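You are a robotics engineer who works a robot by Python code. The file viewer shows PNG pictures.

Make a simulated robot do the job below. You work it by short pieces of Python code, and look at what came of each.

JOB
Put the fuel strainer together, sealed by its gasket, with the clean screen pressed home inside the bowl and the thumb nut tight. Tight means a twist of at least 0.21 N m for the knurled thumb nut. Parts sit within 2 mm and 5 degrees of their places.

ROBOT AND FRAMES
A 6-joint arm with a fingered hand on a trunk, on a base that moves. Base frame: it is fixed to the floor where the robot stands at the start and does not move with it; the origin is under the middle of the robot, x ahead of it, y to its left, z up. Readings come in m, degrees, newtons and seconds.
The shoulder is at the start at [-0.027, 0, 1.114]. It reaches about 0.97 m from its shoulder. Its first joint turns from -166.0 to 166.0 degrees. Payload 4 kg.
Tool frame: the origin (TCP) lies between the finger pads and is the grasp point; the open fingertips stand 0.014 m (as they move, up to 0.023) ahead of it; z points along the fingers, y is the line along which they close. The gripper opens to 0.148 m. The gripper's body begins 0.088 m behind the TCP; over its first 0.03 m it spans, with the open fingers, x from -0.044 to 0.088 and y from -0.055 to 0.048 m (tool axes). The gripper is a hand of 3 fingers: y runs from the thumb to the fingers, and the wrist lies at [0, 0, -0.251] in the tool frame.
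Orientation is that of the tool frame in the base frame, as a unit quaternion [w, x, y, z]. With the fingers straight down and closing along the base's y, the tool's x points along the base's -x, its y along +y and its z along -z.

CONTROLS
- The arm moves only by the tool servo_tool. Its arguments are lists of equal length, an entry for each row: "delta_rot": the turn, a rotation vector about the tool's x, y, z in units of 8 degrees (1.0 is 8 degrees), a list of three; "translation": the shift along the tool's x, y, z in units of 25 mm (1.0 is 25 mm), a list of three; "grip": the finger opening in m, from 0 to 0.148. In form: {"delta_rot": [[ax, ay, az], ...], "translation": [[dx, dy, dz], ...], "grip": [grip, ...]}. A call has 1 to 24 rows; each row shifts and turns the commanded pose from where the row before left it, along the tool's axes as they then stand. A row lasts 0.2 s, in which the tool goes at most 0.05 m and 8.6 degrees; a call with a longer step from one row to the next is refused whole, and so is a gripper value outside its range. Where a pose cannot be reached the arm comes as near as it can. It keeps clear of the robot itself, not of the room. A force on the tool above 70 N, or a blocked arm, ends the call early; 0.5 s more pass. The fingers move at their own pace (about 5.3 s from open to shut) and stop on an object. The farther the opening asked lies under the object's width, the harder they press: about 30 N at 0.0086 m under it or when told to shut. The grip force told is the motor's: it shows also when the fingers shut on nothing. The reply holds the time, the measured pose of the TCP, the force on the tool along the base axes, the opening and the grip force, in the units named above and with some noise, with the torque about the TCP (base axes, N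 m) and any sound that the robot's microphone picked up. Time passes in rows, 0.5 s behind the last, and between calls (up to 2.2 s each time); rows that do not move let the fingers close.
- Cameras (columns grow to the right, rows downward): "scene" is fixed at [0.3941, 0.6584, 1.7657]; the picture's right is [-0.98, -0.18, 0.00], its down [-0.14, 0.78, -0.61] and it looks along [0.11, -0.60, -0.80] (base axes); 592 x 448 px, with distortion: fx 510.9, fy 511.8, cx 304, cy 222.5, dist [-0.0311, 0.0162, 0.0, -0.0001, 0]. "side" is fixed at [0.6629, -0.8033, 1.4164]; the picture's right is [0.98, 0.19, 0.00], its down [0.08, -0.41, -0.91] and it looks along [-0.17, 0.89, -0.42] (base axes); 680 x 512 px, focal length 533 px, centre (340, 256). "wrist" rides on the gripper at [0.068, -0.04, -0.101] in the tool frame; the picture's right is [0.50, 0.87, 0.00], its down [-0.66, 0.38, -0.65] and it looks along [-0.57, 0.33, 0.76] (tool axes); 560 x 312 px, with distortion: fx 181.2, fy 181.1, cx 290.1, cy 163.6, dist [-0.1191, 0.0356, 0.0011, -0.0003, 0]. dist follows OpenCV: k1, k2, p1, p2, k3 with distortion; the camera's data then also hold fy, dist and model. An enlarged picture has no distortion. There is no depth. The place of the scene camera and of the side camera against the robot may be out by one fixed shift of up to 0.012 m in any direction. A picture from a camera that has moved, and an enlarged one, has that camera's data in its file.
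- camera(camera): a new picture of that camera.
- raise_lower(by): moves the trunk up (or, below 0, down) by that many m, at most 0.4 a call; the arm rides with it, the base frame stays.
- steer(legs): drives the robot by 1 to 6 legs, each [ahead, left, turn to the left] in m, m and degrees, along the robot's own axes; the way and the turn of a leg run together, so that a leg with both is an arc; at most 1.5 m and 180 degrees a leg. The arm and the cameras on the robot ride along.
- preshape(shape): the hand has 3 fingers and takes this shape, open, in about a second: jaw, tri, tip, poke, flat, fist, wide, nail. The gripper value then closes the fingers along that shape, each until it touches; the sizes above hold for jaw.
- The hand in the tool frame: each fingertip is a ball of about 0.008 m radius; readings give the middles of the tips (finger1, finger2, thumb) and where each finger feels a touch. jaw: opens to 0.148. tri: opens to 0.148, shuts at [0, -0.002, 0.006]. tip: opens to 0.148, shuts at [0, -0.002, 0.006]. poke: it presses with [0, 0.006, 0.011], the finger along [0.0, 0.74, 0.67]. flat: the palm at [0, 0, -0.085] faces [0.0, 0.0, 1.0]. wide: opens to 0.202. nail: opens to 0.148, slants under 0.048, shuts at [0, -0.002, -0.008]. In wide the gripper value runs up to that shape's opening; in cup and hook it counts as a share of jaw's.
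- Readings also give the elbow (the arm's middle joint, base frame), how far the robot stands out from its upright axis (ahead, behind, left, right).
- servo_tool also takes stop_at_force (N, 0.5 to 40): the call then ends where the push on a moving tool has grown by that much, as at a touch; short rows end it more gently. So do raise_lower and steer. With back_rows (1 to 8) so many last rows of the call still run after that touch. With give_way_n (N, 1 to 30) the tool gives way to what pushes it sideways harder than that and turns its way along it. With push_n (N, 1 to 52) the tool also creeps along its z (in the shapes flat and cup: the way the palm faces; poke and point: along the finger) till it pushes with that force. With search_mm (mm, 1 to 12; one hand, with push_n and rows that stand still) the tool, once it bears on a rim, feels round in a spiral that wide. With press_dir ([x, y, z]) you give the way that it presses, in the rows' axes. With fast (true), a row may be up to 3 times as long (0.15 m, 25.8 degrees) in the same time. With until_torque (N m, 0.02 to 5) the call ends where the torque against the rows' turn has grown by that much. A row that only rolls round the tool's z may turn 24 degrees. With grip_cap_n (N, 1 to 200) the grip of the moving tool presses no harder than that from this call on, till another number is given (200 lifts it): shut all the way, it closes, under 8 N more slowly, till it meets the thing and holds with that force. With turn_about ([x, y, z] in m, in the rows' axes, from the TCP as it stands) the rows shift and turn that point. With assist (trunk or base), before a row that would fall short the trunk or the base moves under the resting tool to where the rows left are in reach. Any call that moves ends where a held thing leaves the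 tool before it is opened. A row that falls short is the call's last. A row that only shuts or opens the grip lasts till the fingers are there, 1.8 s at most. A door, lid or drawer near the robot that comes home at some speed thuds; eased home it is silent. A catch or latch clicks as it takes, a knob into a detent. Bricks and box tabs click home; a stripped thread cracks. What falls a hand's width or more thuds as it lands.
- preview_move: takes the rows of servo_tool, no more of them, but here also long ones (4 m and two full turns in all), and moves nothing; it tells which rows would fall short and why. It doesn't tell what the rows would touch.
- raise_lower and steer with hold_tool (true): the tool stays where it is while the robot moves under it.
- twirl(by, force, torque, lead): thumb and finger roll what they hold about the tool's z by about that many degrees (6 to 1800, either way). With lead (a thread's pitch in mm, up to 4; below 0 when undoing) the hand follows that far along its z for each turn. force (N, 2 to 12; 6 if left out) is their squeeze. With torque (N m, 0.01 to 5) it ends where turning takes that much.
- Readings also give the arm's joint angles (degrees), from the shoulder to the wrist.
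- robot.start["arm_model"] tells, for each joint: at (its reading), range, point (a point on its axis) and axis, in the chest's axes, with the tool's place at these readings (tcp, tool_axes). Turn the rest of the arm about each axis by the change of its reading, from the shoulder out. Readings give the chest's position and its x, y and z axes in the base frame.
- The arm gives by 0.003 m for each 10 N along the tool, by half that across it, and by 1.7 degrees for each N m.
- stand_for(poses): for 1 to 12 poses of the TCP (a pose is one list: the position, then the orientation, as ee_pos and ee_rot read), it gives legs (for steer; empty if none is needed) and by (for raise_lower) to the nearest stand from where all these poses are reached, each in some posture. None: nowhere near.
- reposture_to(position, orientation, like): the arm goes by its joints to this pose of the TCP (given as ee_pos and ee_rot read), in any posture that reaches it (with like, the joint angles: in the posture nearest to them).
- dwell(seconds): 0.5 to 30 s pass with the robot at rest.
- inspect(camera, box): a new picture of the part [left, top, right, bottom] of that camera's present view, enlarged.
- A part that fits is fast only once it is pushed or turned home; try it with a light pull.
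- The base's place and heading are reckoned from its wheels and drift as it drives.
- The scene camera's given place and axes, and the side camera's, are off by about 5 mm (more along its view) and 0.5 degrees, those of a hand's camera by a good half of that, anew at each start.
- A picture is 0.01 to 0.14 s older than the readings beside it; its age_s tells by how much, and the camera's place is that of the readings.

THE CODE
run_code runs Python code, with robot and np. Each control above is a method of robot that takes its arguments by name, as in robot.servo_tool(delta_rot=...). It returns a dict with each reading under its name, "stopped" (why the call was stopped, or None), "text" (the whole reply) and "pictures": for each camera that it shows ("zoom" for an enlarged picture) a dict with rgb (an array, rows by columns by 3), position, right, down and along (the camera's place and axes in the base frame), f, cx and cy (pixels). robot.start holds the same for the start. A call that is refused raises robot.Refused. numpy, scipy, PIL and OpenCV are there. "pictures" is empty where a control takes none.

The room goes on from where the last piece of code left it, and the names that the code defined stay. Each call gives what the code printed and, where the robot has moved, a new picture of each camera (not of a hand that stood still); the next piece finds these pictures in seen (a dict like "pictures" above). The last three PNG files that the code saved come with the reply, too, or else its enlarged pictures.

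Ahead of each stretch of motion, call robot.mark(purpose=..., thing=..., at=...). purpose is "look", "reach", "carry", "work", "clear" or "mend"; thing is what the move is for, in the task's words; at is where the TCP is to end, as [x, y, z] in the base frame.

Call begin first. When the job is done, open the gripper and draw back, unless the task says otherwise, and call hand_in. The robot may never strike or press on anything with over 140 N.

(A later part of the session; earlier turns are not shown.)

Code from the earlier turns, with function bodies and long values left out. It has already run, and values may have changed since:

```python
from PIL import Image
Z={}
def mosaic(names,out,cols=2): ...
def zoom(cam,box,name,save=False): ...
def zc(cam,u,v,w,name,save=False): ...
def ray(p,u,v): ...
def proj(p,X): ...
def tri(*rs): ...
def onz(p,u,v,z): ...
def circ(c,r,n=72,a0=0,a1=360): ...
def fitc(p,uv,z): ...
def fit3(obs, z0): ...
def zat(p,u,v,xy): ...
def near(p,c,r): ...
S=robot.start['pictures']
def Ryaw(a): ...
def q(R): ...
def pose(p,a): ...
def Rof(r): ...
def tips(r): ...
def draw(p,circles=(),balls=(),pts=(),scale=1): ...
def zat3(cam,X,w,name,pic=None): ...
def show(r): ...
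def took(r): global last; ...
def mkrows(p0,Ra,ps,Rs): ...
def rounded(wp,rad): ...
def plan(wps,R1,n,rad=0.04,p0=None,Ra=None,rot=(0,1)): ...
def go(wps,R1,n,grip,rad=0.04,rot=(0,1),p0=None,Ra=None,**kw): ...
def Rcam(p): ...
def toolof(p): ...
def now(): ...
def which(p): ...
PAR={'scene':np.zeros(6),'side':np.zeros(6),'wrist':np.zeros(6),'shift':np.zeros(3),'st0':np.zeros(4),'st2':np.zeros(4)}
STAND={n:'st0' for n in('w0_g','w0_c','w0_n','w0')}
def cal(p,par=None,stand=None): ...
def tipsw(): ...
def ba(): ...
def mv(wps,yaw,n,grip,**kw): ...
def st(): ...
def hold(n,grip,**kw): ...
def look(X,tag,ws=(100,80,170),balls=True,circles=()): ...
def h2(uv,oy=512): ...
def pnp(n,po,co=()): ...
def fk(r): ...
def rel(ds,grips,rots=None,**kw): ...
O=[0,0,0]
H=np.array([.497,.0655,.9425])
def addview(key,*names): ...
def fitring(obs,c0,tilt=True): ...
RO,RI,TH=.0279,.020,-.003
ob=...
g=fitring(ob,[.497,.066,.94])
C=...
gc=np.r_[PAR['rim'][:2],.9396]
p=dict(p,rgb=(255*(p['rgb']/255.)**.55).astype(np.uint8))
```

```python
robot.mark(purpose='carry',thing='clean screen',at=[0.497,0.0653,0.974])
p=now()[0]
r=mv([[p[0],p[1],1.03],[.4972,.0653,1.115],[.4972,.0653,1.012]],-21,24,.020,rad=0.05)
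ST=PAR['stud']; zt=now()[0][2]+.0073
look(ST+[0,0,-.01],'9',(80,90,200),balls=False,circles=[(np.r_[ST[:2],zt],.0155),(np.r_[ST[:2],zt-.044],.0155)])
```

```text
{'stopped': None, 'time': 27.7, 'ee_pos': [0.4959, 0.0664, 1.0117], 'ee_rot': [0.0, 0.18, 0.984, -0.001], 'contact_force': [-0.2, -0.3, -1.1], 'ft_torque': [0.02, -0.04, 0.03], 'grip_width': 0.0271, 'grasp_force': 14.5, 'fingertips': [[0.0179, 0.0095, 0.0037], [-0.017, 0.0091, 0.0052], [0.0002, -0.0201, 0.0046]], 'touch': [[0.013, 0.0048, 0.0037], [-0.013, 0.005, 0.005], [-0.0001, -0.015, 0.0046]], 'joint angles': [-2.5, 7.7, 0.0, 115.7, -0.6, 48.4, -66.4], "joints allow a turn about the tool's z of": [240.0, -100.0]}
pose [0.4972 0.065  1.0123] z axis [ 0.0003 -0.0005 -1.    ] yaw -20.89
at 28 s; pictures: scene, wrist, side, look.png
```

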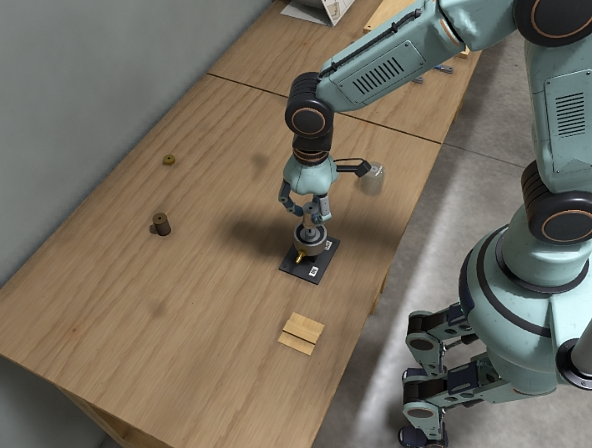

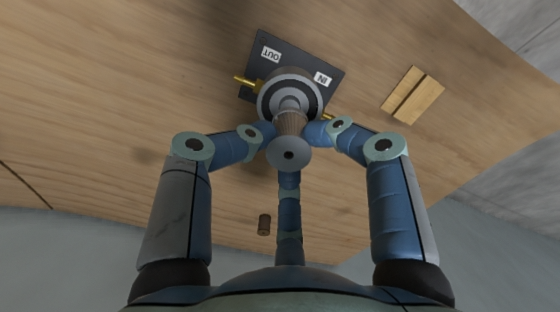

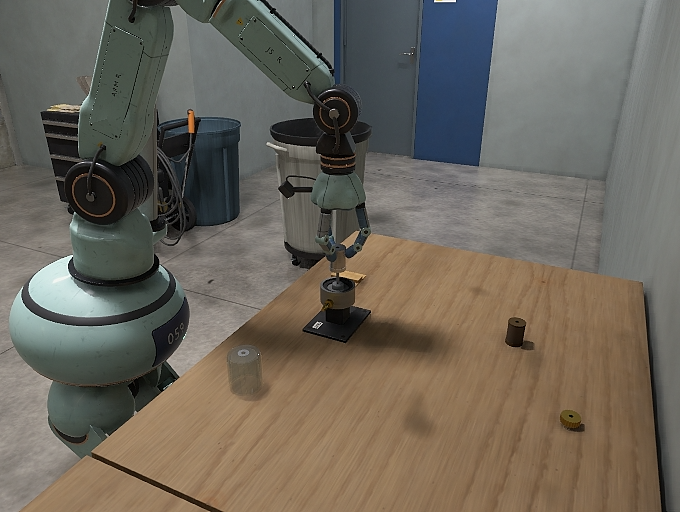

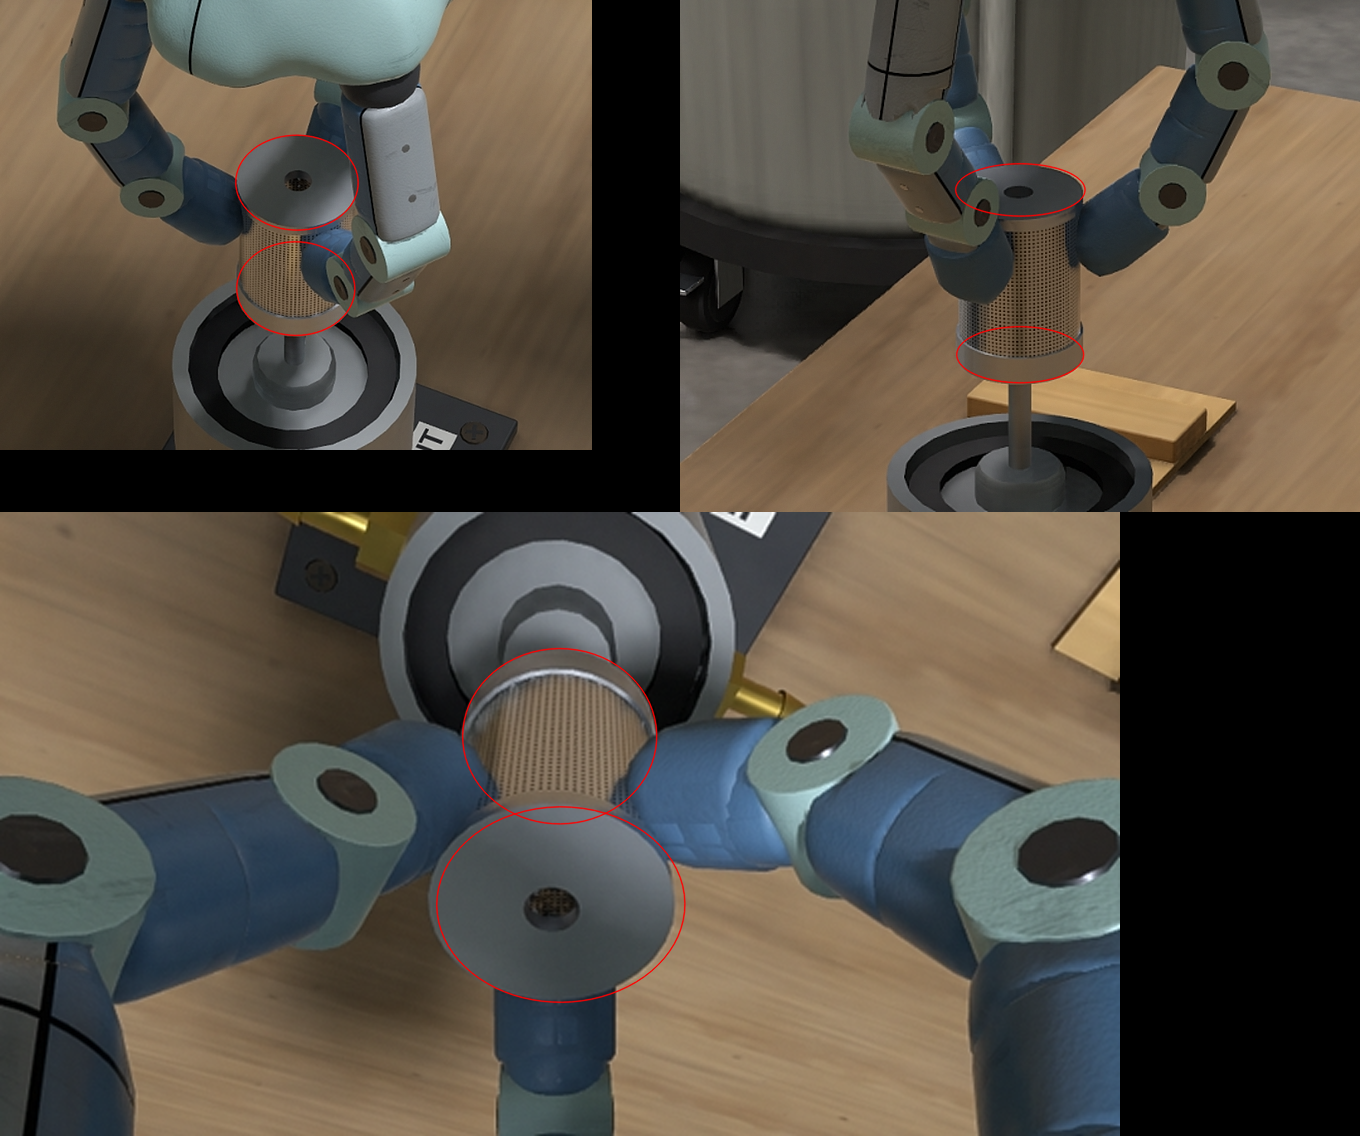

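```python
def cr(n,u,v): return ray(cal(Z[n],stand=STAND.get(n)),u,v)
X,e=tri(cr('a9',298,181),cr('b9',338.5,192)); print((X-ST)*1000,np.array(e)*1000)
d=pnp('w9',[(PAR['scr4'],h2([(321,576)])[0])],[(PAR['rim'][:3],PAR['rim'][3],h2([(379,635),(736,635)]))]); print(d)
print((onz(cal(Z['w9']),*h2([(552,909)])[0],X[2])-ST)*1000)
print(proj(cal(Z['b9']),PAR['boss']),proj(cal(Z['a9']),PAR['boss']),proj(cal(Z['w9']),PAR['rim'][:3])*2+.5)
```

```text
[-0.242  -0.6861  7.2465] [[ 0.0413  0.0077 -0.0007]
 [-0.0413 -0.0077  0.0007]]
(array([-0.0002,  0.0003, -0.0013]), np.float64(0.8639886696130361))
[ 0.0387 -1.0583  7.2465]
[[339.5049 464.6612]] [[294.5584 356.914 ]] [[559.8221 143.4708]]
at 28 s; pictures: none, as the robot has not moved
```

```python
ds=[[.1,.3,-1],[.1,.3,-1.5],[0,0,-2],[0,0,-2],[0,0,-3]]+[[0,0,-4.5]]*4+[[0,0,-3],[0,0,-2],[0,0,-2],[0,0,-2],[0,0,-1.5],[0,0,-1.5]]
r=rel(ds,.020,rots=[[-.4,.1,0]]*2+[O]*(len(ds)-2),stop_at_force=5)
look(np.r_[ST[:2],.97],'10',(80,90,200),balls=False,circles=[(np.r_[ST[:2],.9803],.0155),(np.r_[ST[:2],.9363],.0155)])
```

```text
{'stopped': None, 'time': 31.0, 'ee_pos': [0.4964, 0.0667, 0.9739], 'ee_rot': [-0.002, 0.18, 0.984, -0.006], 'contact_force': [-0.5, 1.4, 2.0], 'ft_torque': [-0.05, -0.02, 0.02], 'grip_width': 0.0271, 'grasp_force': 14.1, 'fingertips': [[0.0179, 0.0095, 0.0037], [-0.017, 0.0091, 0.0052], [0.0002, -0.0201, 0.0046]], 'touch': [[0.0146, 0.0043, 0.0042], [-0.0124, 0.0049, 0.005], [0.0003, -0.0153, 0.0053]], 'joint angles': [-2.9, 11.7, 0.0, 117.6, -1.5, 42.9, -65.3], "joints allow a turn about the tool's z of": [230.0, -100.0], 'heard': 'snap'}
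pose [0.4964 0.0656 0.9729] z axis [-0.0065 -0.0094 -0.9999] yaw -20.85
at 31 s; pictures: scene, wrist, side, look.png
```

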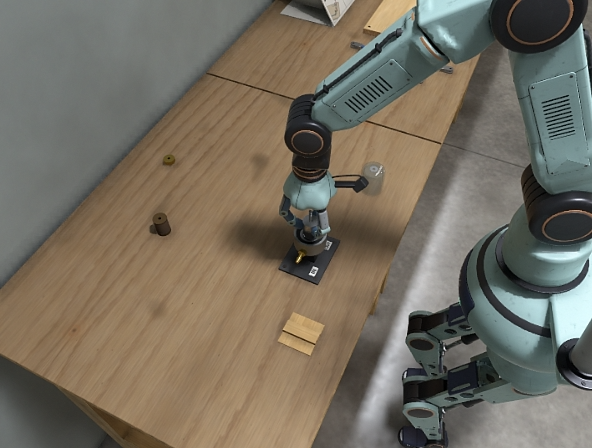

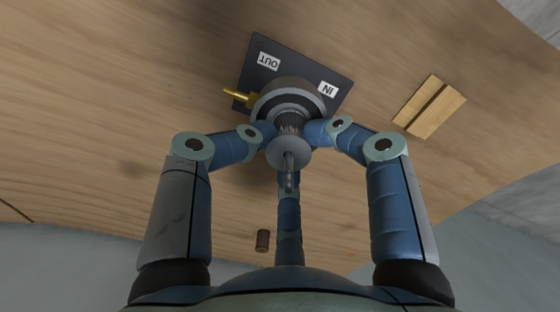

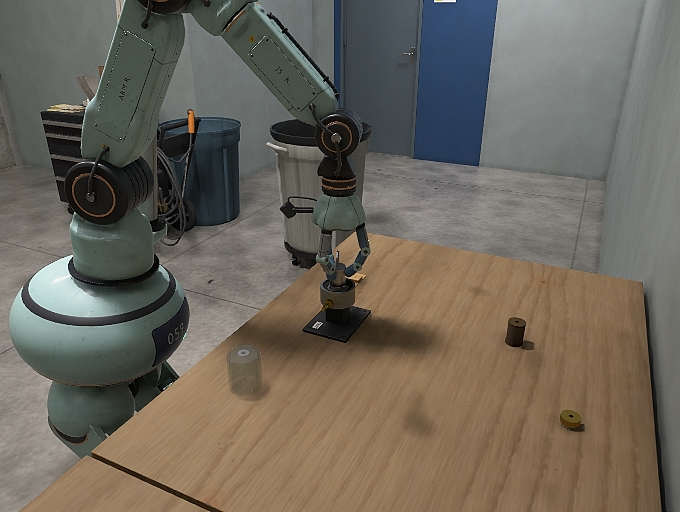

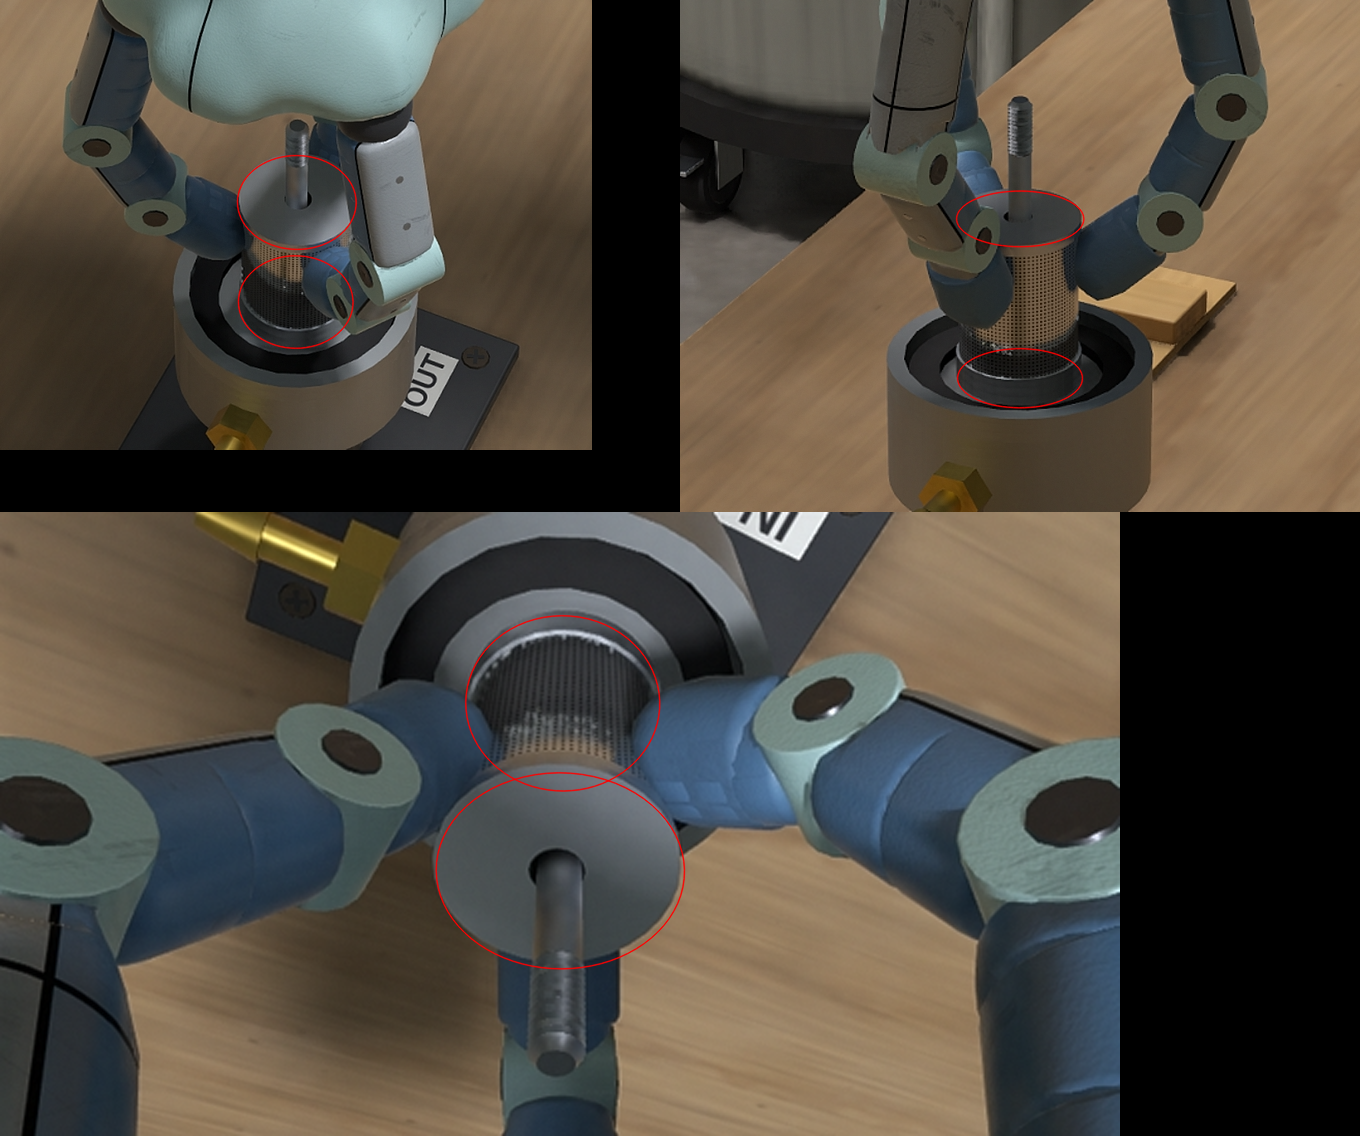

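```python
robot.mark(purpose='work',thing='clean screen',at=[0.497,0.0655,0.972])
r=rel([[0,0,-1]]*3+[O]*3,.020,stop_at_force=12)
look(np.r_[ST[:2],.97],'11',(80,90,200),balls=False,circles=[(np.r_[ST[:2],.9803],.0155),(np.r_[ST[:2],.9363],.0155)])
```

```text
{'stopped': None, 'time': 32.3, 'ee_pos': [0.4953, 0.0665, 0.9725], 'ee_rot': [-0.001, 0.179, 0.984, -0.006], 'contact_force': [2.9, 0.6, 7.3], 'mean force': [2.1, 0.33, 7.45], 'ft_torque': [-0.05, 0.0, -0.06], 'grip_width': 0.0274, 'grasp_force': 13.8, 'fingertips': [[0.0179, 0.0095, 0.0037], [-0.017, 0.0091, 0.0052], [0.0002, -0.0201, 0.0046]], 'touch': [[0.0147, 0.0049, 0.0049], [-0.0131, 0.0051, 0.0049], [0.0003, -0.0156, 0.0048]], 'joint angles': [-2.9, 11.8, 0.0, 117.7, -1.6, 42.6, -65.2], "joints allow a turn about the tool's z of": [230.0, -100.0]}
pose [0.4964 0.0663 0.9715] z axis [-0.0052 -0.0096 -0.9999] yaw -20.84
at 32 s; pictures: scene, wrist, side, look.png
```

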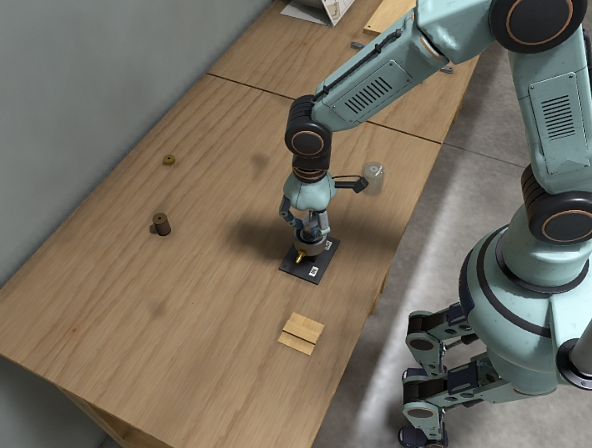

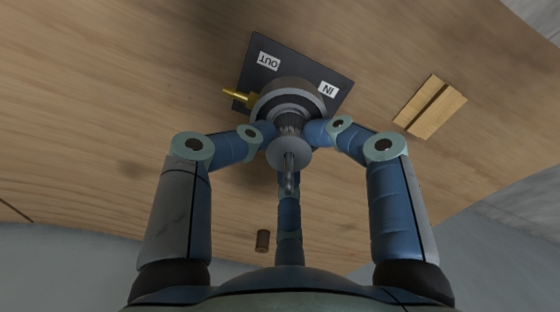

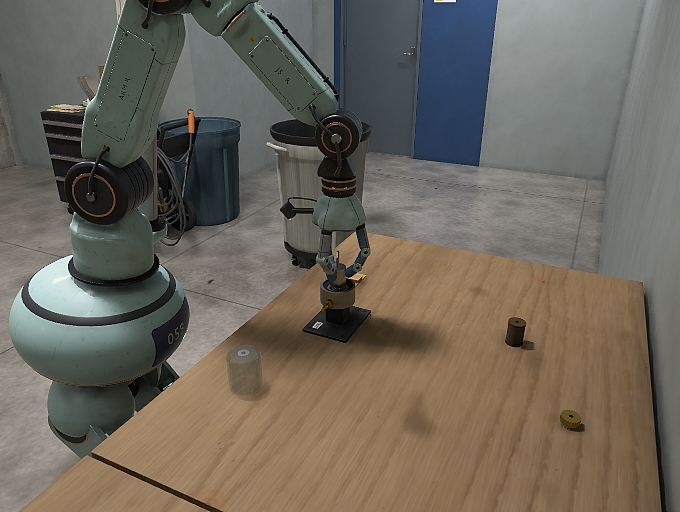

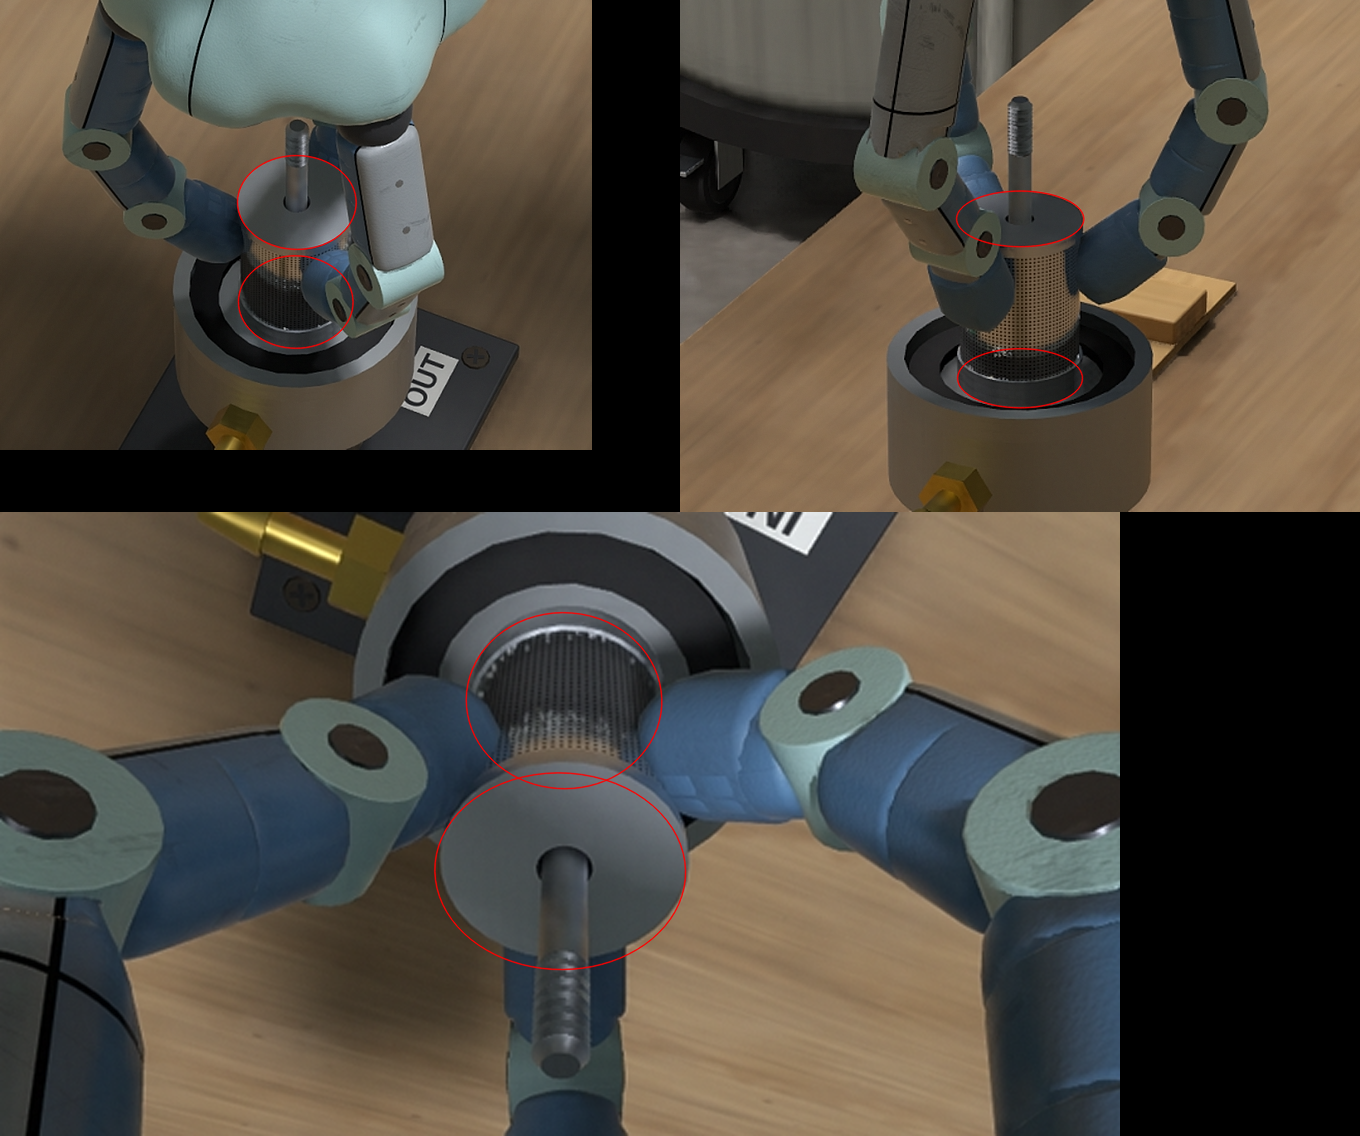

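```python
r=rel([[0,0,1.1],[0,0,1.1],[0,0,.9]]+[O]*4,.020)
look(np.r_[ST[:2],.97],'12',(80,90,200),balls=False,circles=[(np.r_[ST[:2],.9803],.0155),(np.r_[ST[:2],.9363],.0155)])
```

```text
{'stopped': None, 'time': 33.8, 'ee_pos': [0.4954, 0.0667, 0.973], 'ee_rot': [-0.002, 0.179, 0.984, -0.006], 'contact_force': [0.5, -1.0, 0.9], 'mean force': [0.74, -0.61, 0.61], 'ft_torque': [-0.02, 0.01, 0.03], 'grip_width': 0.0274, 'grasp_force': 14.0, 'fingertips': [[0.0179, 0.0095, 0.0037], [-0.017, 0.0091, 0.0052], [0.0002, -0.0201, 0.0046]], 'touch': [[0.0125, 0.0054, 0.0035], [-0.0132, 0.0054, 0.005], [0.0, -0.0145, 0.0054]], 'joint angles': [-3.0, 11.8, 0.0, 117.6, -1.6, 42.9, -65.2], "joints allow a turn about the tool's z of": [230.0, -100.0]}
pose [0.4965 0.0664 0.9729] z axis [-0.0057 -0.0099 -0.9999] yaw -20.79
at 34 s; pictures: scene, wrist, side, look.png
```

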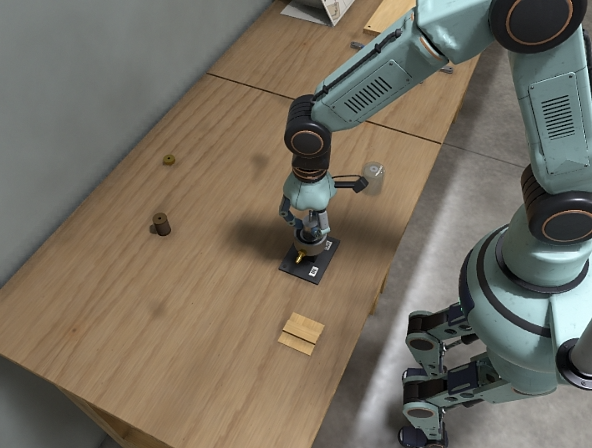

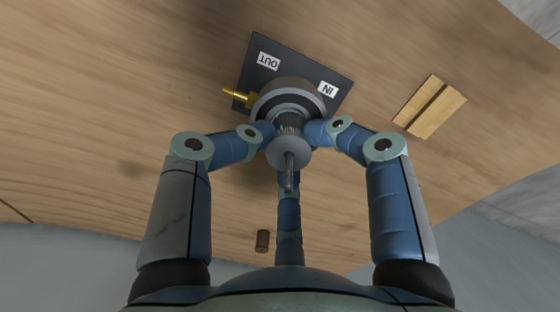

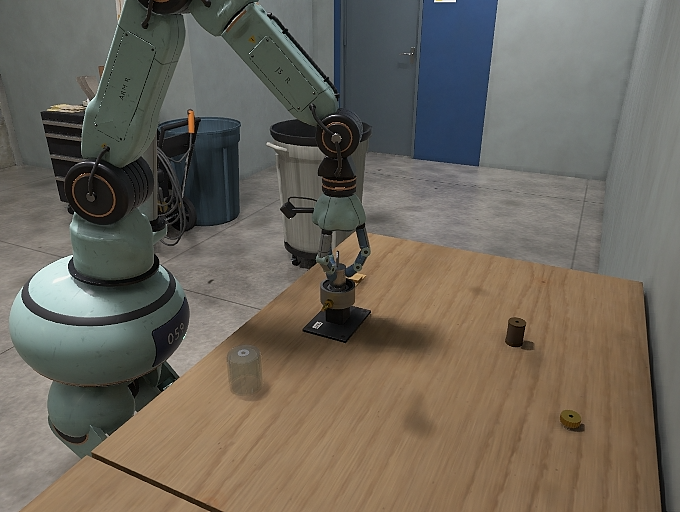

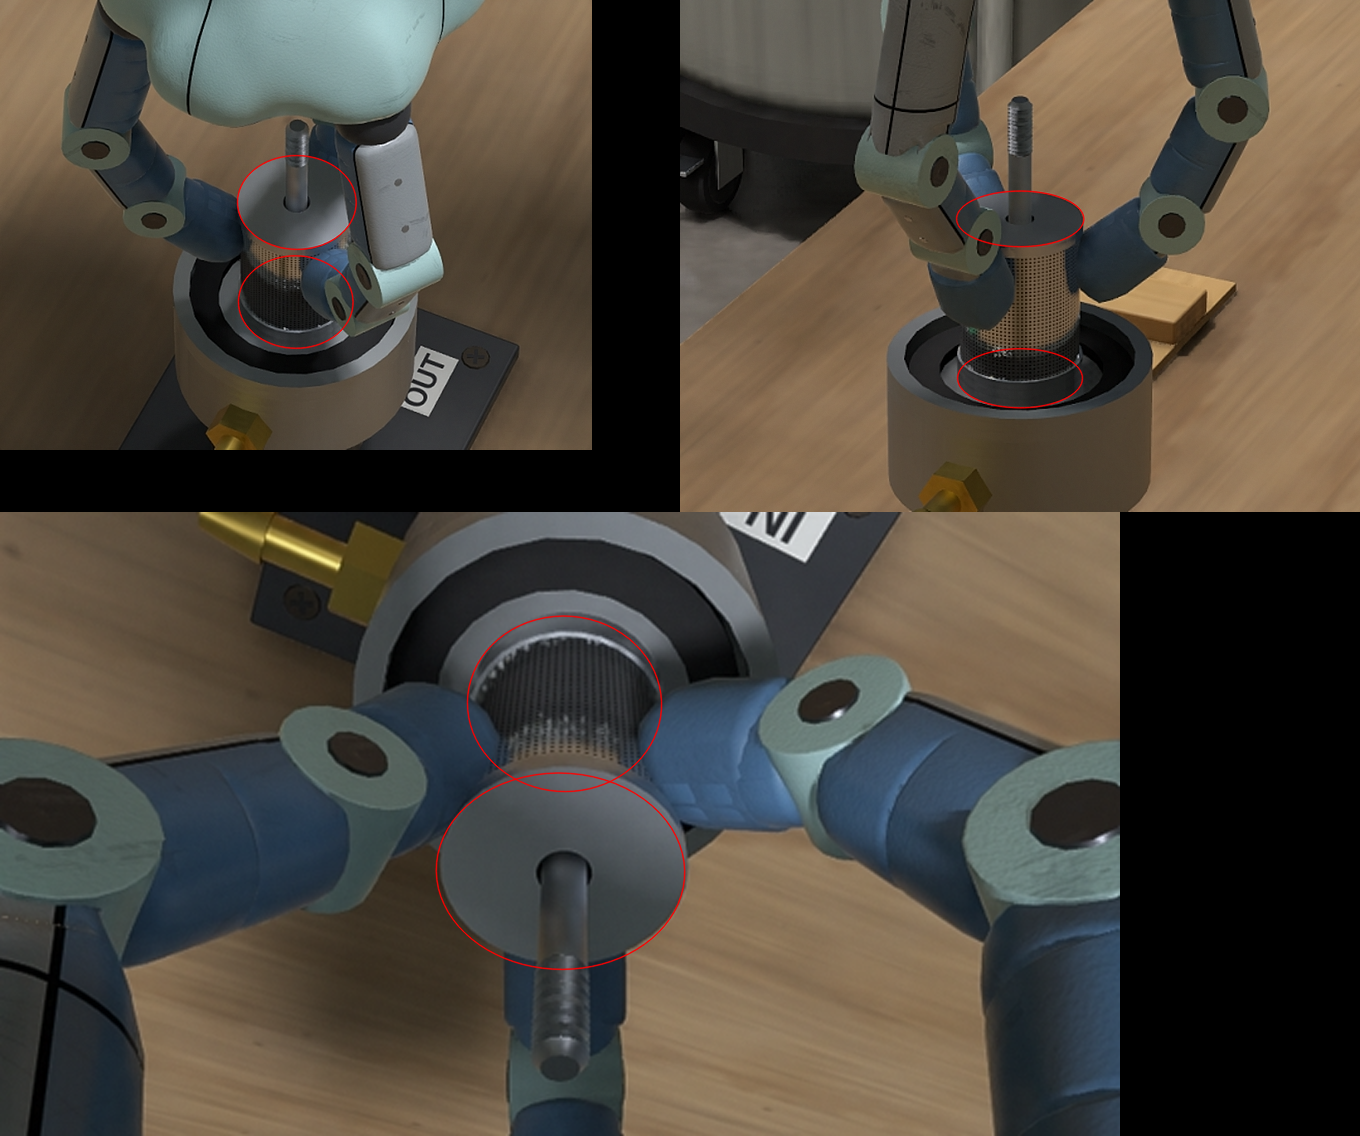

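```python
r=rel([[0,0,.7],[0,0,.6]]+[O]*4,.020)
look(np.r_[ST[:2],.97],'13',(80,90,200),balls=False,circles=[(np.r_[ST[:2],.9803],.0155),(np.r_[ST[:2],.9363],.0155)])
```

```text
{'stopped': None, 'time': 35.1, 'ee_pos': [0.4971, 0.0657, 0.973], 'ee_rot': [-0.003, 0.18, 0.984, -0.006], 'contact_force': [0.7, -0.1, -3.1], 'mean force': [0.78, -0.18, -2.95], 'ft_torque': [0.0, -0.01, 0.02], 'grip_width': 0.0273, 'grasp_force': 13.9, 'fingertips': [[0.0173, 0.009, 0.0054], [-0.017, 0.0091, 0.0052], [0.0002, -0.0201, 0.0046]], 'touch': [[0.0135, 0.0044, 0.0052], [-0.0131, 0.0051, 0.0054], [0.0004, -0.0148, 0.0046]], 'joint angles': [-2.9, 11.8, 0.0, 117.6, -1.5, 42.9, -65.3], "joints allow a turn about the tool's z of": [230.0, -100.0]}
pose [0.4965 0.0664 0.9733] z axis [-0.0057 -0.0093 -0.9999] yaw -20.8
at 35 s; pictures: scene, wrist, side, look.png
```

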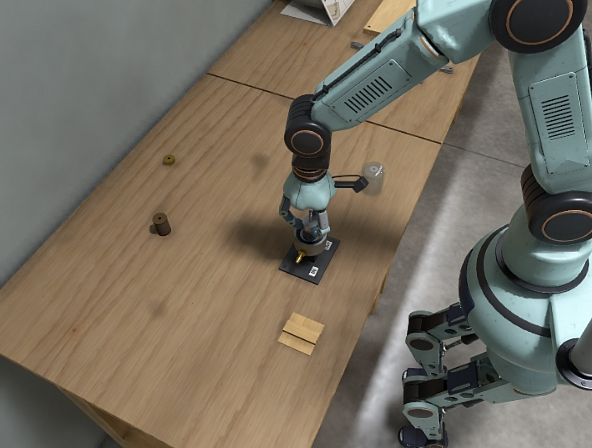

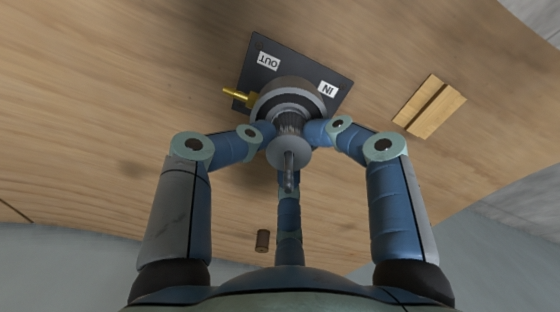

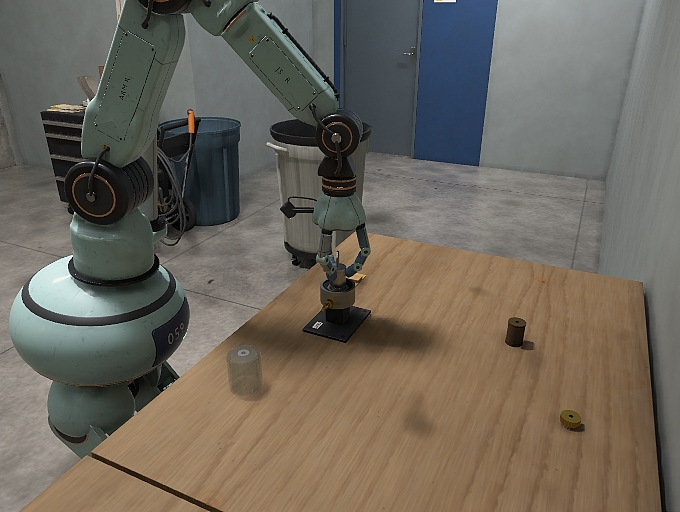

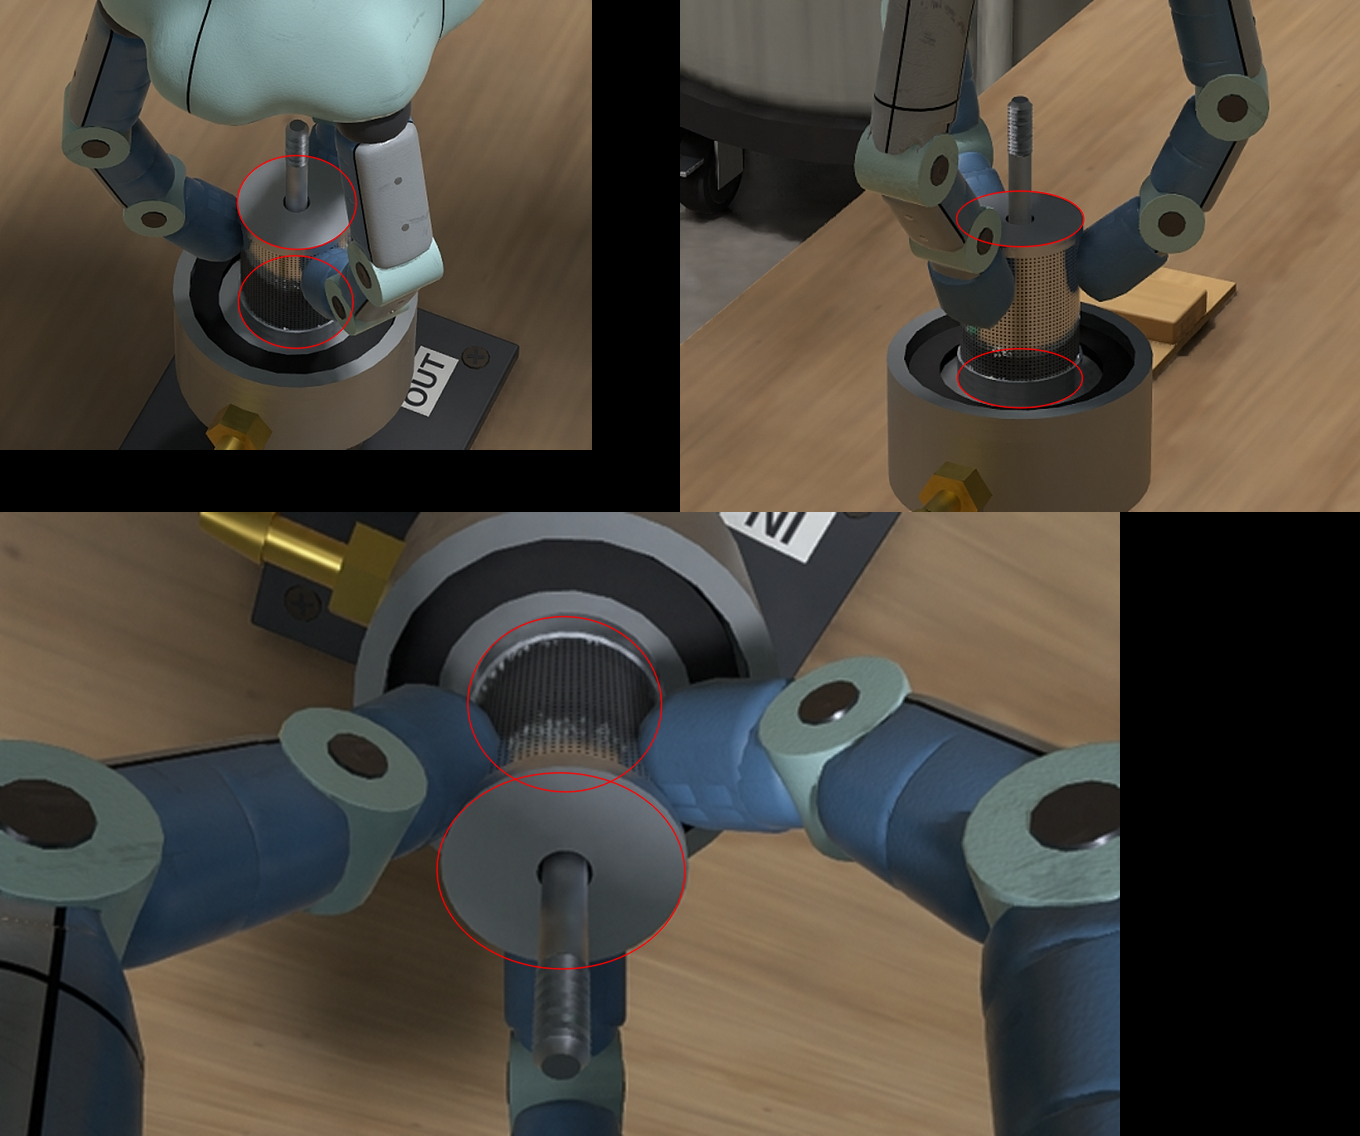

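```python
robot.mark(purpose='clear',thing='clean screen',at=[0.497,0.0655,0.974])
r=rel([O],.040)
B=PAR['bowl']
robot.mark(purpose='reach',thing='bowl',at=[float(B[0]),float(B[1]),0.915])
r=mv([[.4967,.066,1.08],[B[0],B[1],1.03],[B[0],B[1],0.915]],-21,20,.078,rad=0.05)
look(B+[0,0,-.02],'14',(90,130,240),balls=True,circles=[(B,.0095),(B-[0,0,.061],.028)])
```

```text
{'stopped': None, 'time': 36.1, 'ee_pos': [0.4958, 0.0664, 0.9743], 'ee_rot': [-0.002, 0.18, 0.984, -0.006], 'contact_force': [0.1, 0.4, -0.5], 'mean force': [0.37, -0.15, -0.93], 'ft_torque': [0.02, 0.0, 0.0], 'grip_width': 0.0405, 'grasp_force': 0.0, 'fingertips': [[0.0241, 0.0132, 0.0068], [-0.0238, 0.0127, 0.0049], [0.0002, -0.0274, 0.006]], 'joint angles': [-2.9, 11.7, 0.0, 117.6, -1.5, 43.1, -65.3], "joints allow a turn about the tool's z of": [230.0, -100.0]}
pose [0.497  0.0663 0.9737] z axis [-0.0074 -0.0113 -0.9999] yaw -20.88
{'stopped': None, 'time': 40.4, 'ee_pos': [0.3877, -0.1486, 0.9161], 'ee_rot': [0.0, 0.184, 0.983, -0.001], 'contact_force': [-0.3, 0.0, 0.4], 'ft_torque': [-0.01, -0.03, -0.01], 'grip_width': 0.0777, 'grasp_force': 0.0, 'fingertips': [[0.0411, 0.0228, 0.0057], [-0.0402, 0.0224, 0.0061], [-0.0003, -0.0474, 0.0061]], 'joint angles': [33.2, 14.2, 0.0, 129.8, 8.9, 29.5, -109.5], "joints allow a turn about the tool's z of": [280.0, -60.0]}
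pose [ 0.3881 -0.1502  0.9152] z axis [-0.0012 -0.0014 -1.    ] yaw -21.37
at 40 s; pictures: scene, wrist, side, look.png
```

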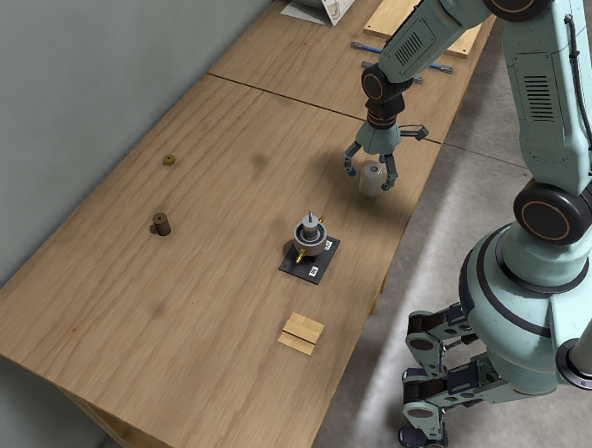

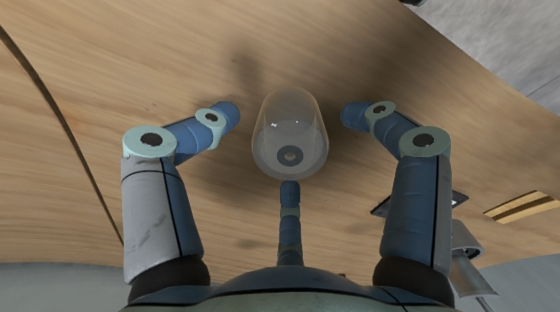

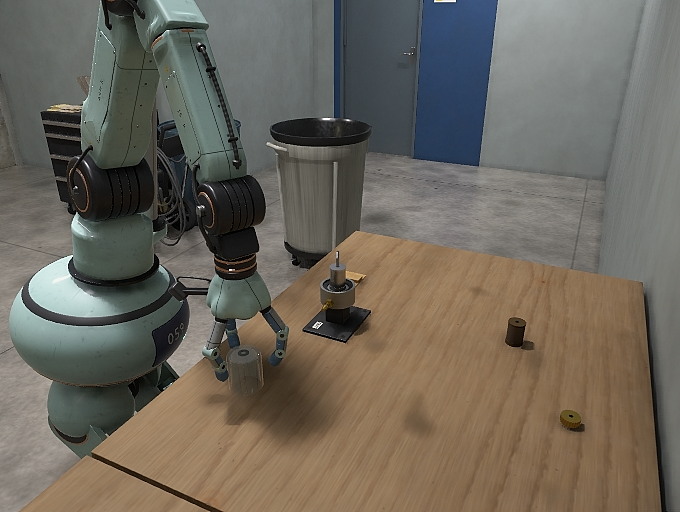

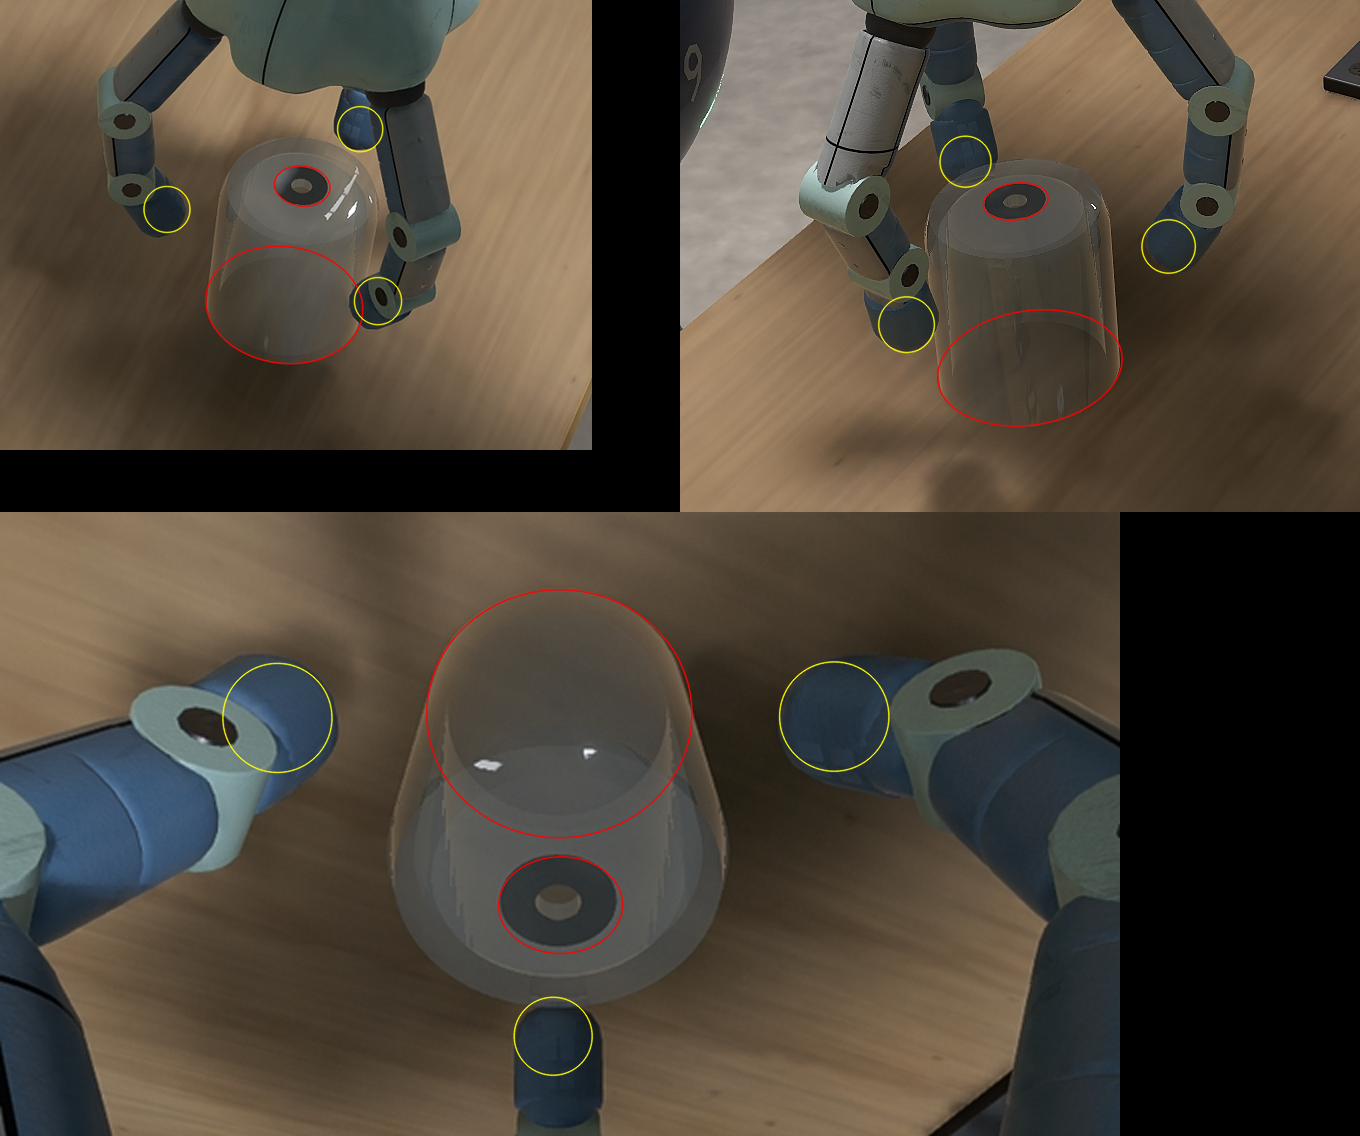

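```python
r=rel([O,O],.045,grip_cap_n=12)
if len(r.get('touch',[]))==3 and r['grasp_force']>9:
    robot.mark(purpose='carry',thing='bowl',at=[0.497,0.0653,0.992])
    p=now()[0]
    r=mv([[p[0],p[1],1.085],[.4970,.0653,1.125],[.4970,.0653,1.015]],-21,24,.045,rad=0.05)
    zt=now()[0][2]+.0085
    look(ST+[0,0,-.02],'15',(80,100,240),balls=False,circles=[(np.r_[ST[:2],zt],.0092),(np.r_[ST[:2],zt-.061],.0277)])
```

```text
{'stopped': None, 'time': 41.8, 'ee_pos': [0.3877, -0.1486, 0.9164], 'ee_rot': [0.0, 0.184, 0.983, -0.001], 'contact_force': [-0.9, 0.1, 0.1], 'mean force': [-0.02, 0.09, 0.01], 'ft_torque': [-0.01, -0.01, 0.0], 'grip_width': 0.052, 'grasp_force': 12.2, 'fingertips': [[0.0297, 0.0155, 0.0046], [-0.0265, 0.0161, 0.0046], [-0.0006, -0.033, 0.005]], 'touch': [[0.0253, 0.0123, 0.0048], [-0.0219, 0.0139, 0.0054], [-0.0008, -0.0276, 0.0055]], 'joint angles': [33.2, 14.2, 0.0, 129.8, 8.9, 29.4, -109.5], "joints allow a turn about the tool's z of": [280.0, -60.0]}
pose [ 0.3881 -0.1502  0.9155] z axis [-0.0005 -0.0021 -1.    ] yaw -21.38
{'stopped': None, 'time': 46.9, 'ee_pos': [0.4953, 0.0674, 1.0148], 'ee_rot': [0.001, 0.179, 0.984, 0.002], 'contact_force': [-0.3, -1.2, -0.7], 'ft_torque': [-0.02, 0.02, 0.01], 'grip_width': 0.051, 'grasp_force': 12.2, 'fingertips': [[0.0278, 0.0156, 0.0053], [-0.0274, 0.0163, 0.0054], [-0.0006, -0.033, 0.005]], 'touch': [[0.0242, 0.0131, 0.0051], [-0.0238, 0.0138, 0.0056], [-0.0012, -0.0273, 0.005]], 'joint angles': [-2.5, 7.3, 0.0, 115.8, -0.3, 48.5, -66.7], "joints allow a turn about the tool's z of": [240.0, -100.0]}
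pose [0.4962 0.0656 1.0146] z axis [ 0.0025  0.0046 -1.    ] yaw -20.88
at 47 s; pictures: scene, wrist, side, look.png
```

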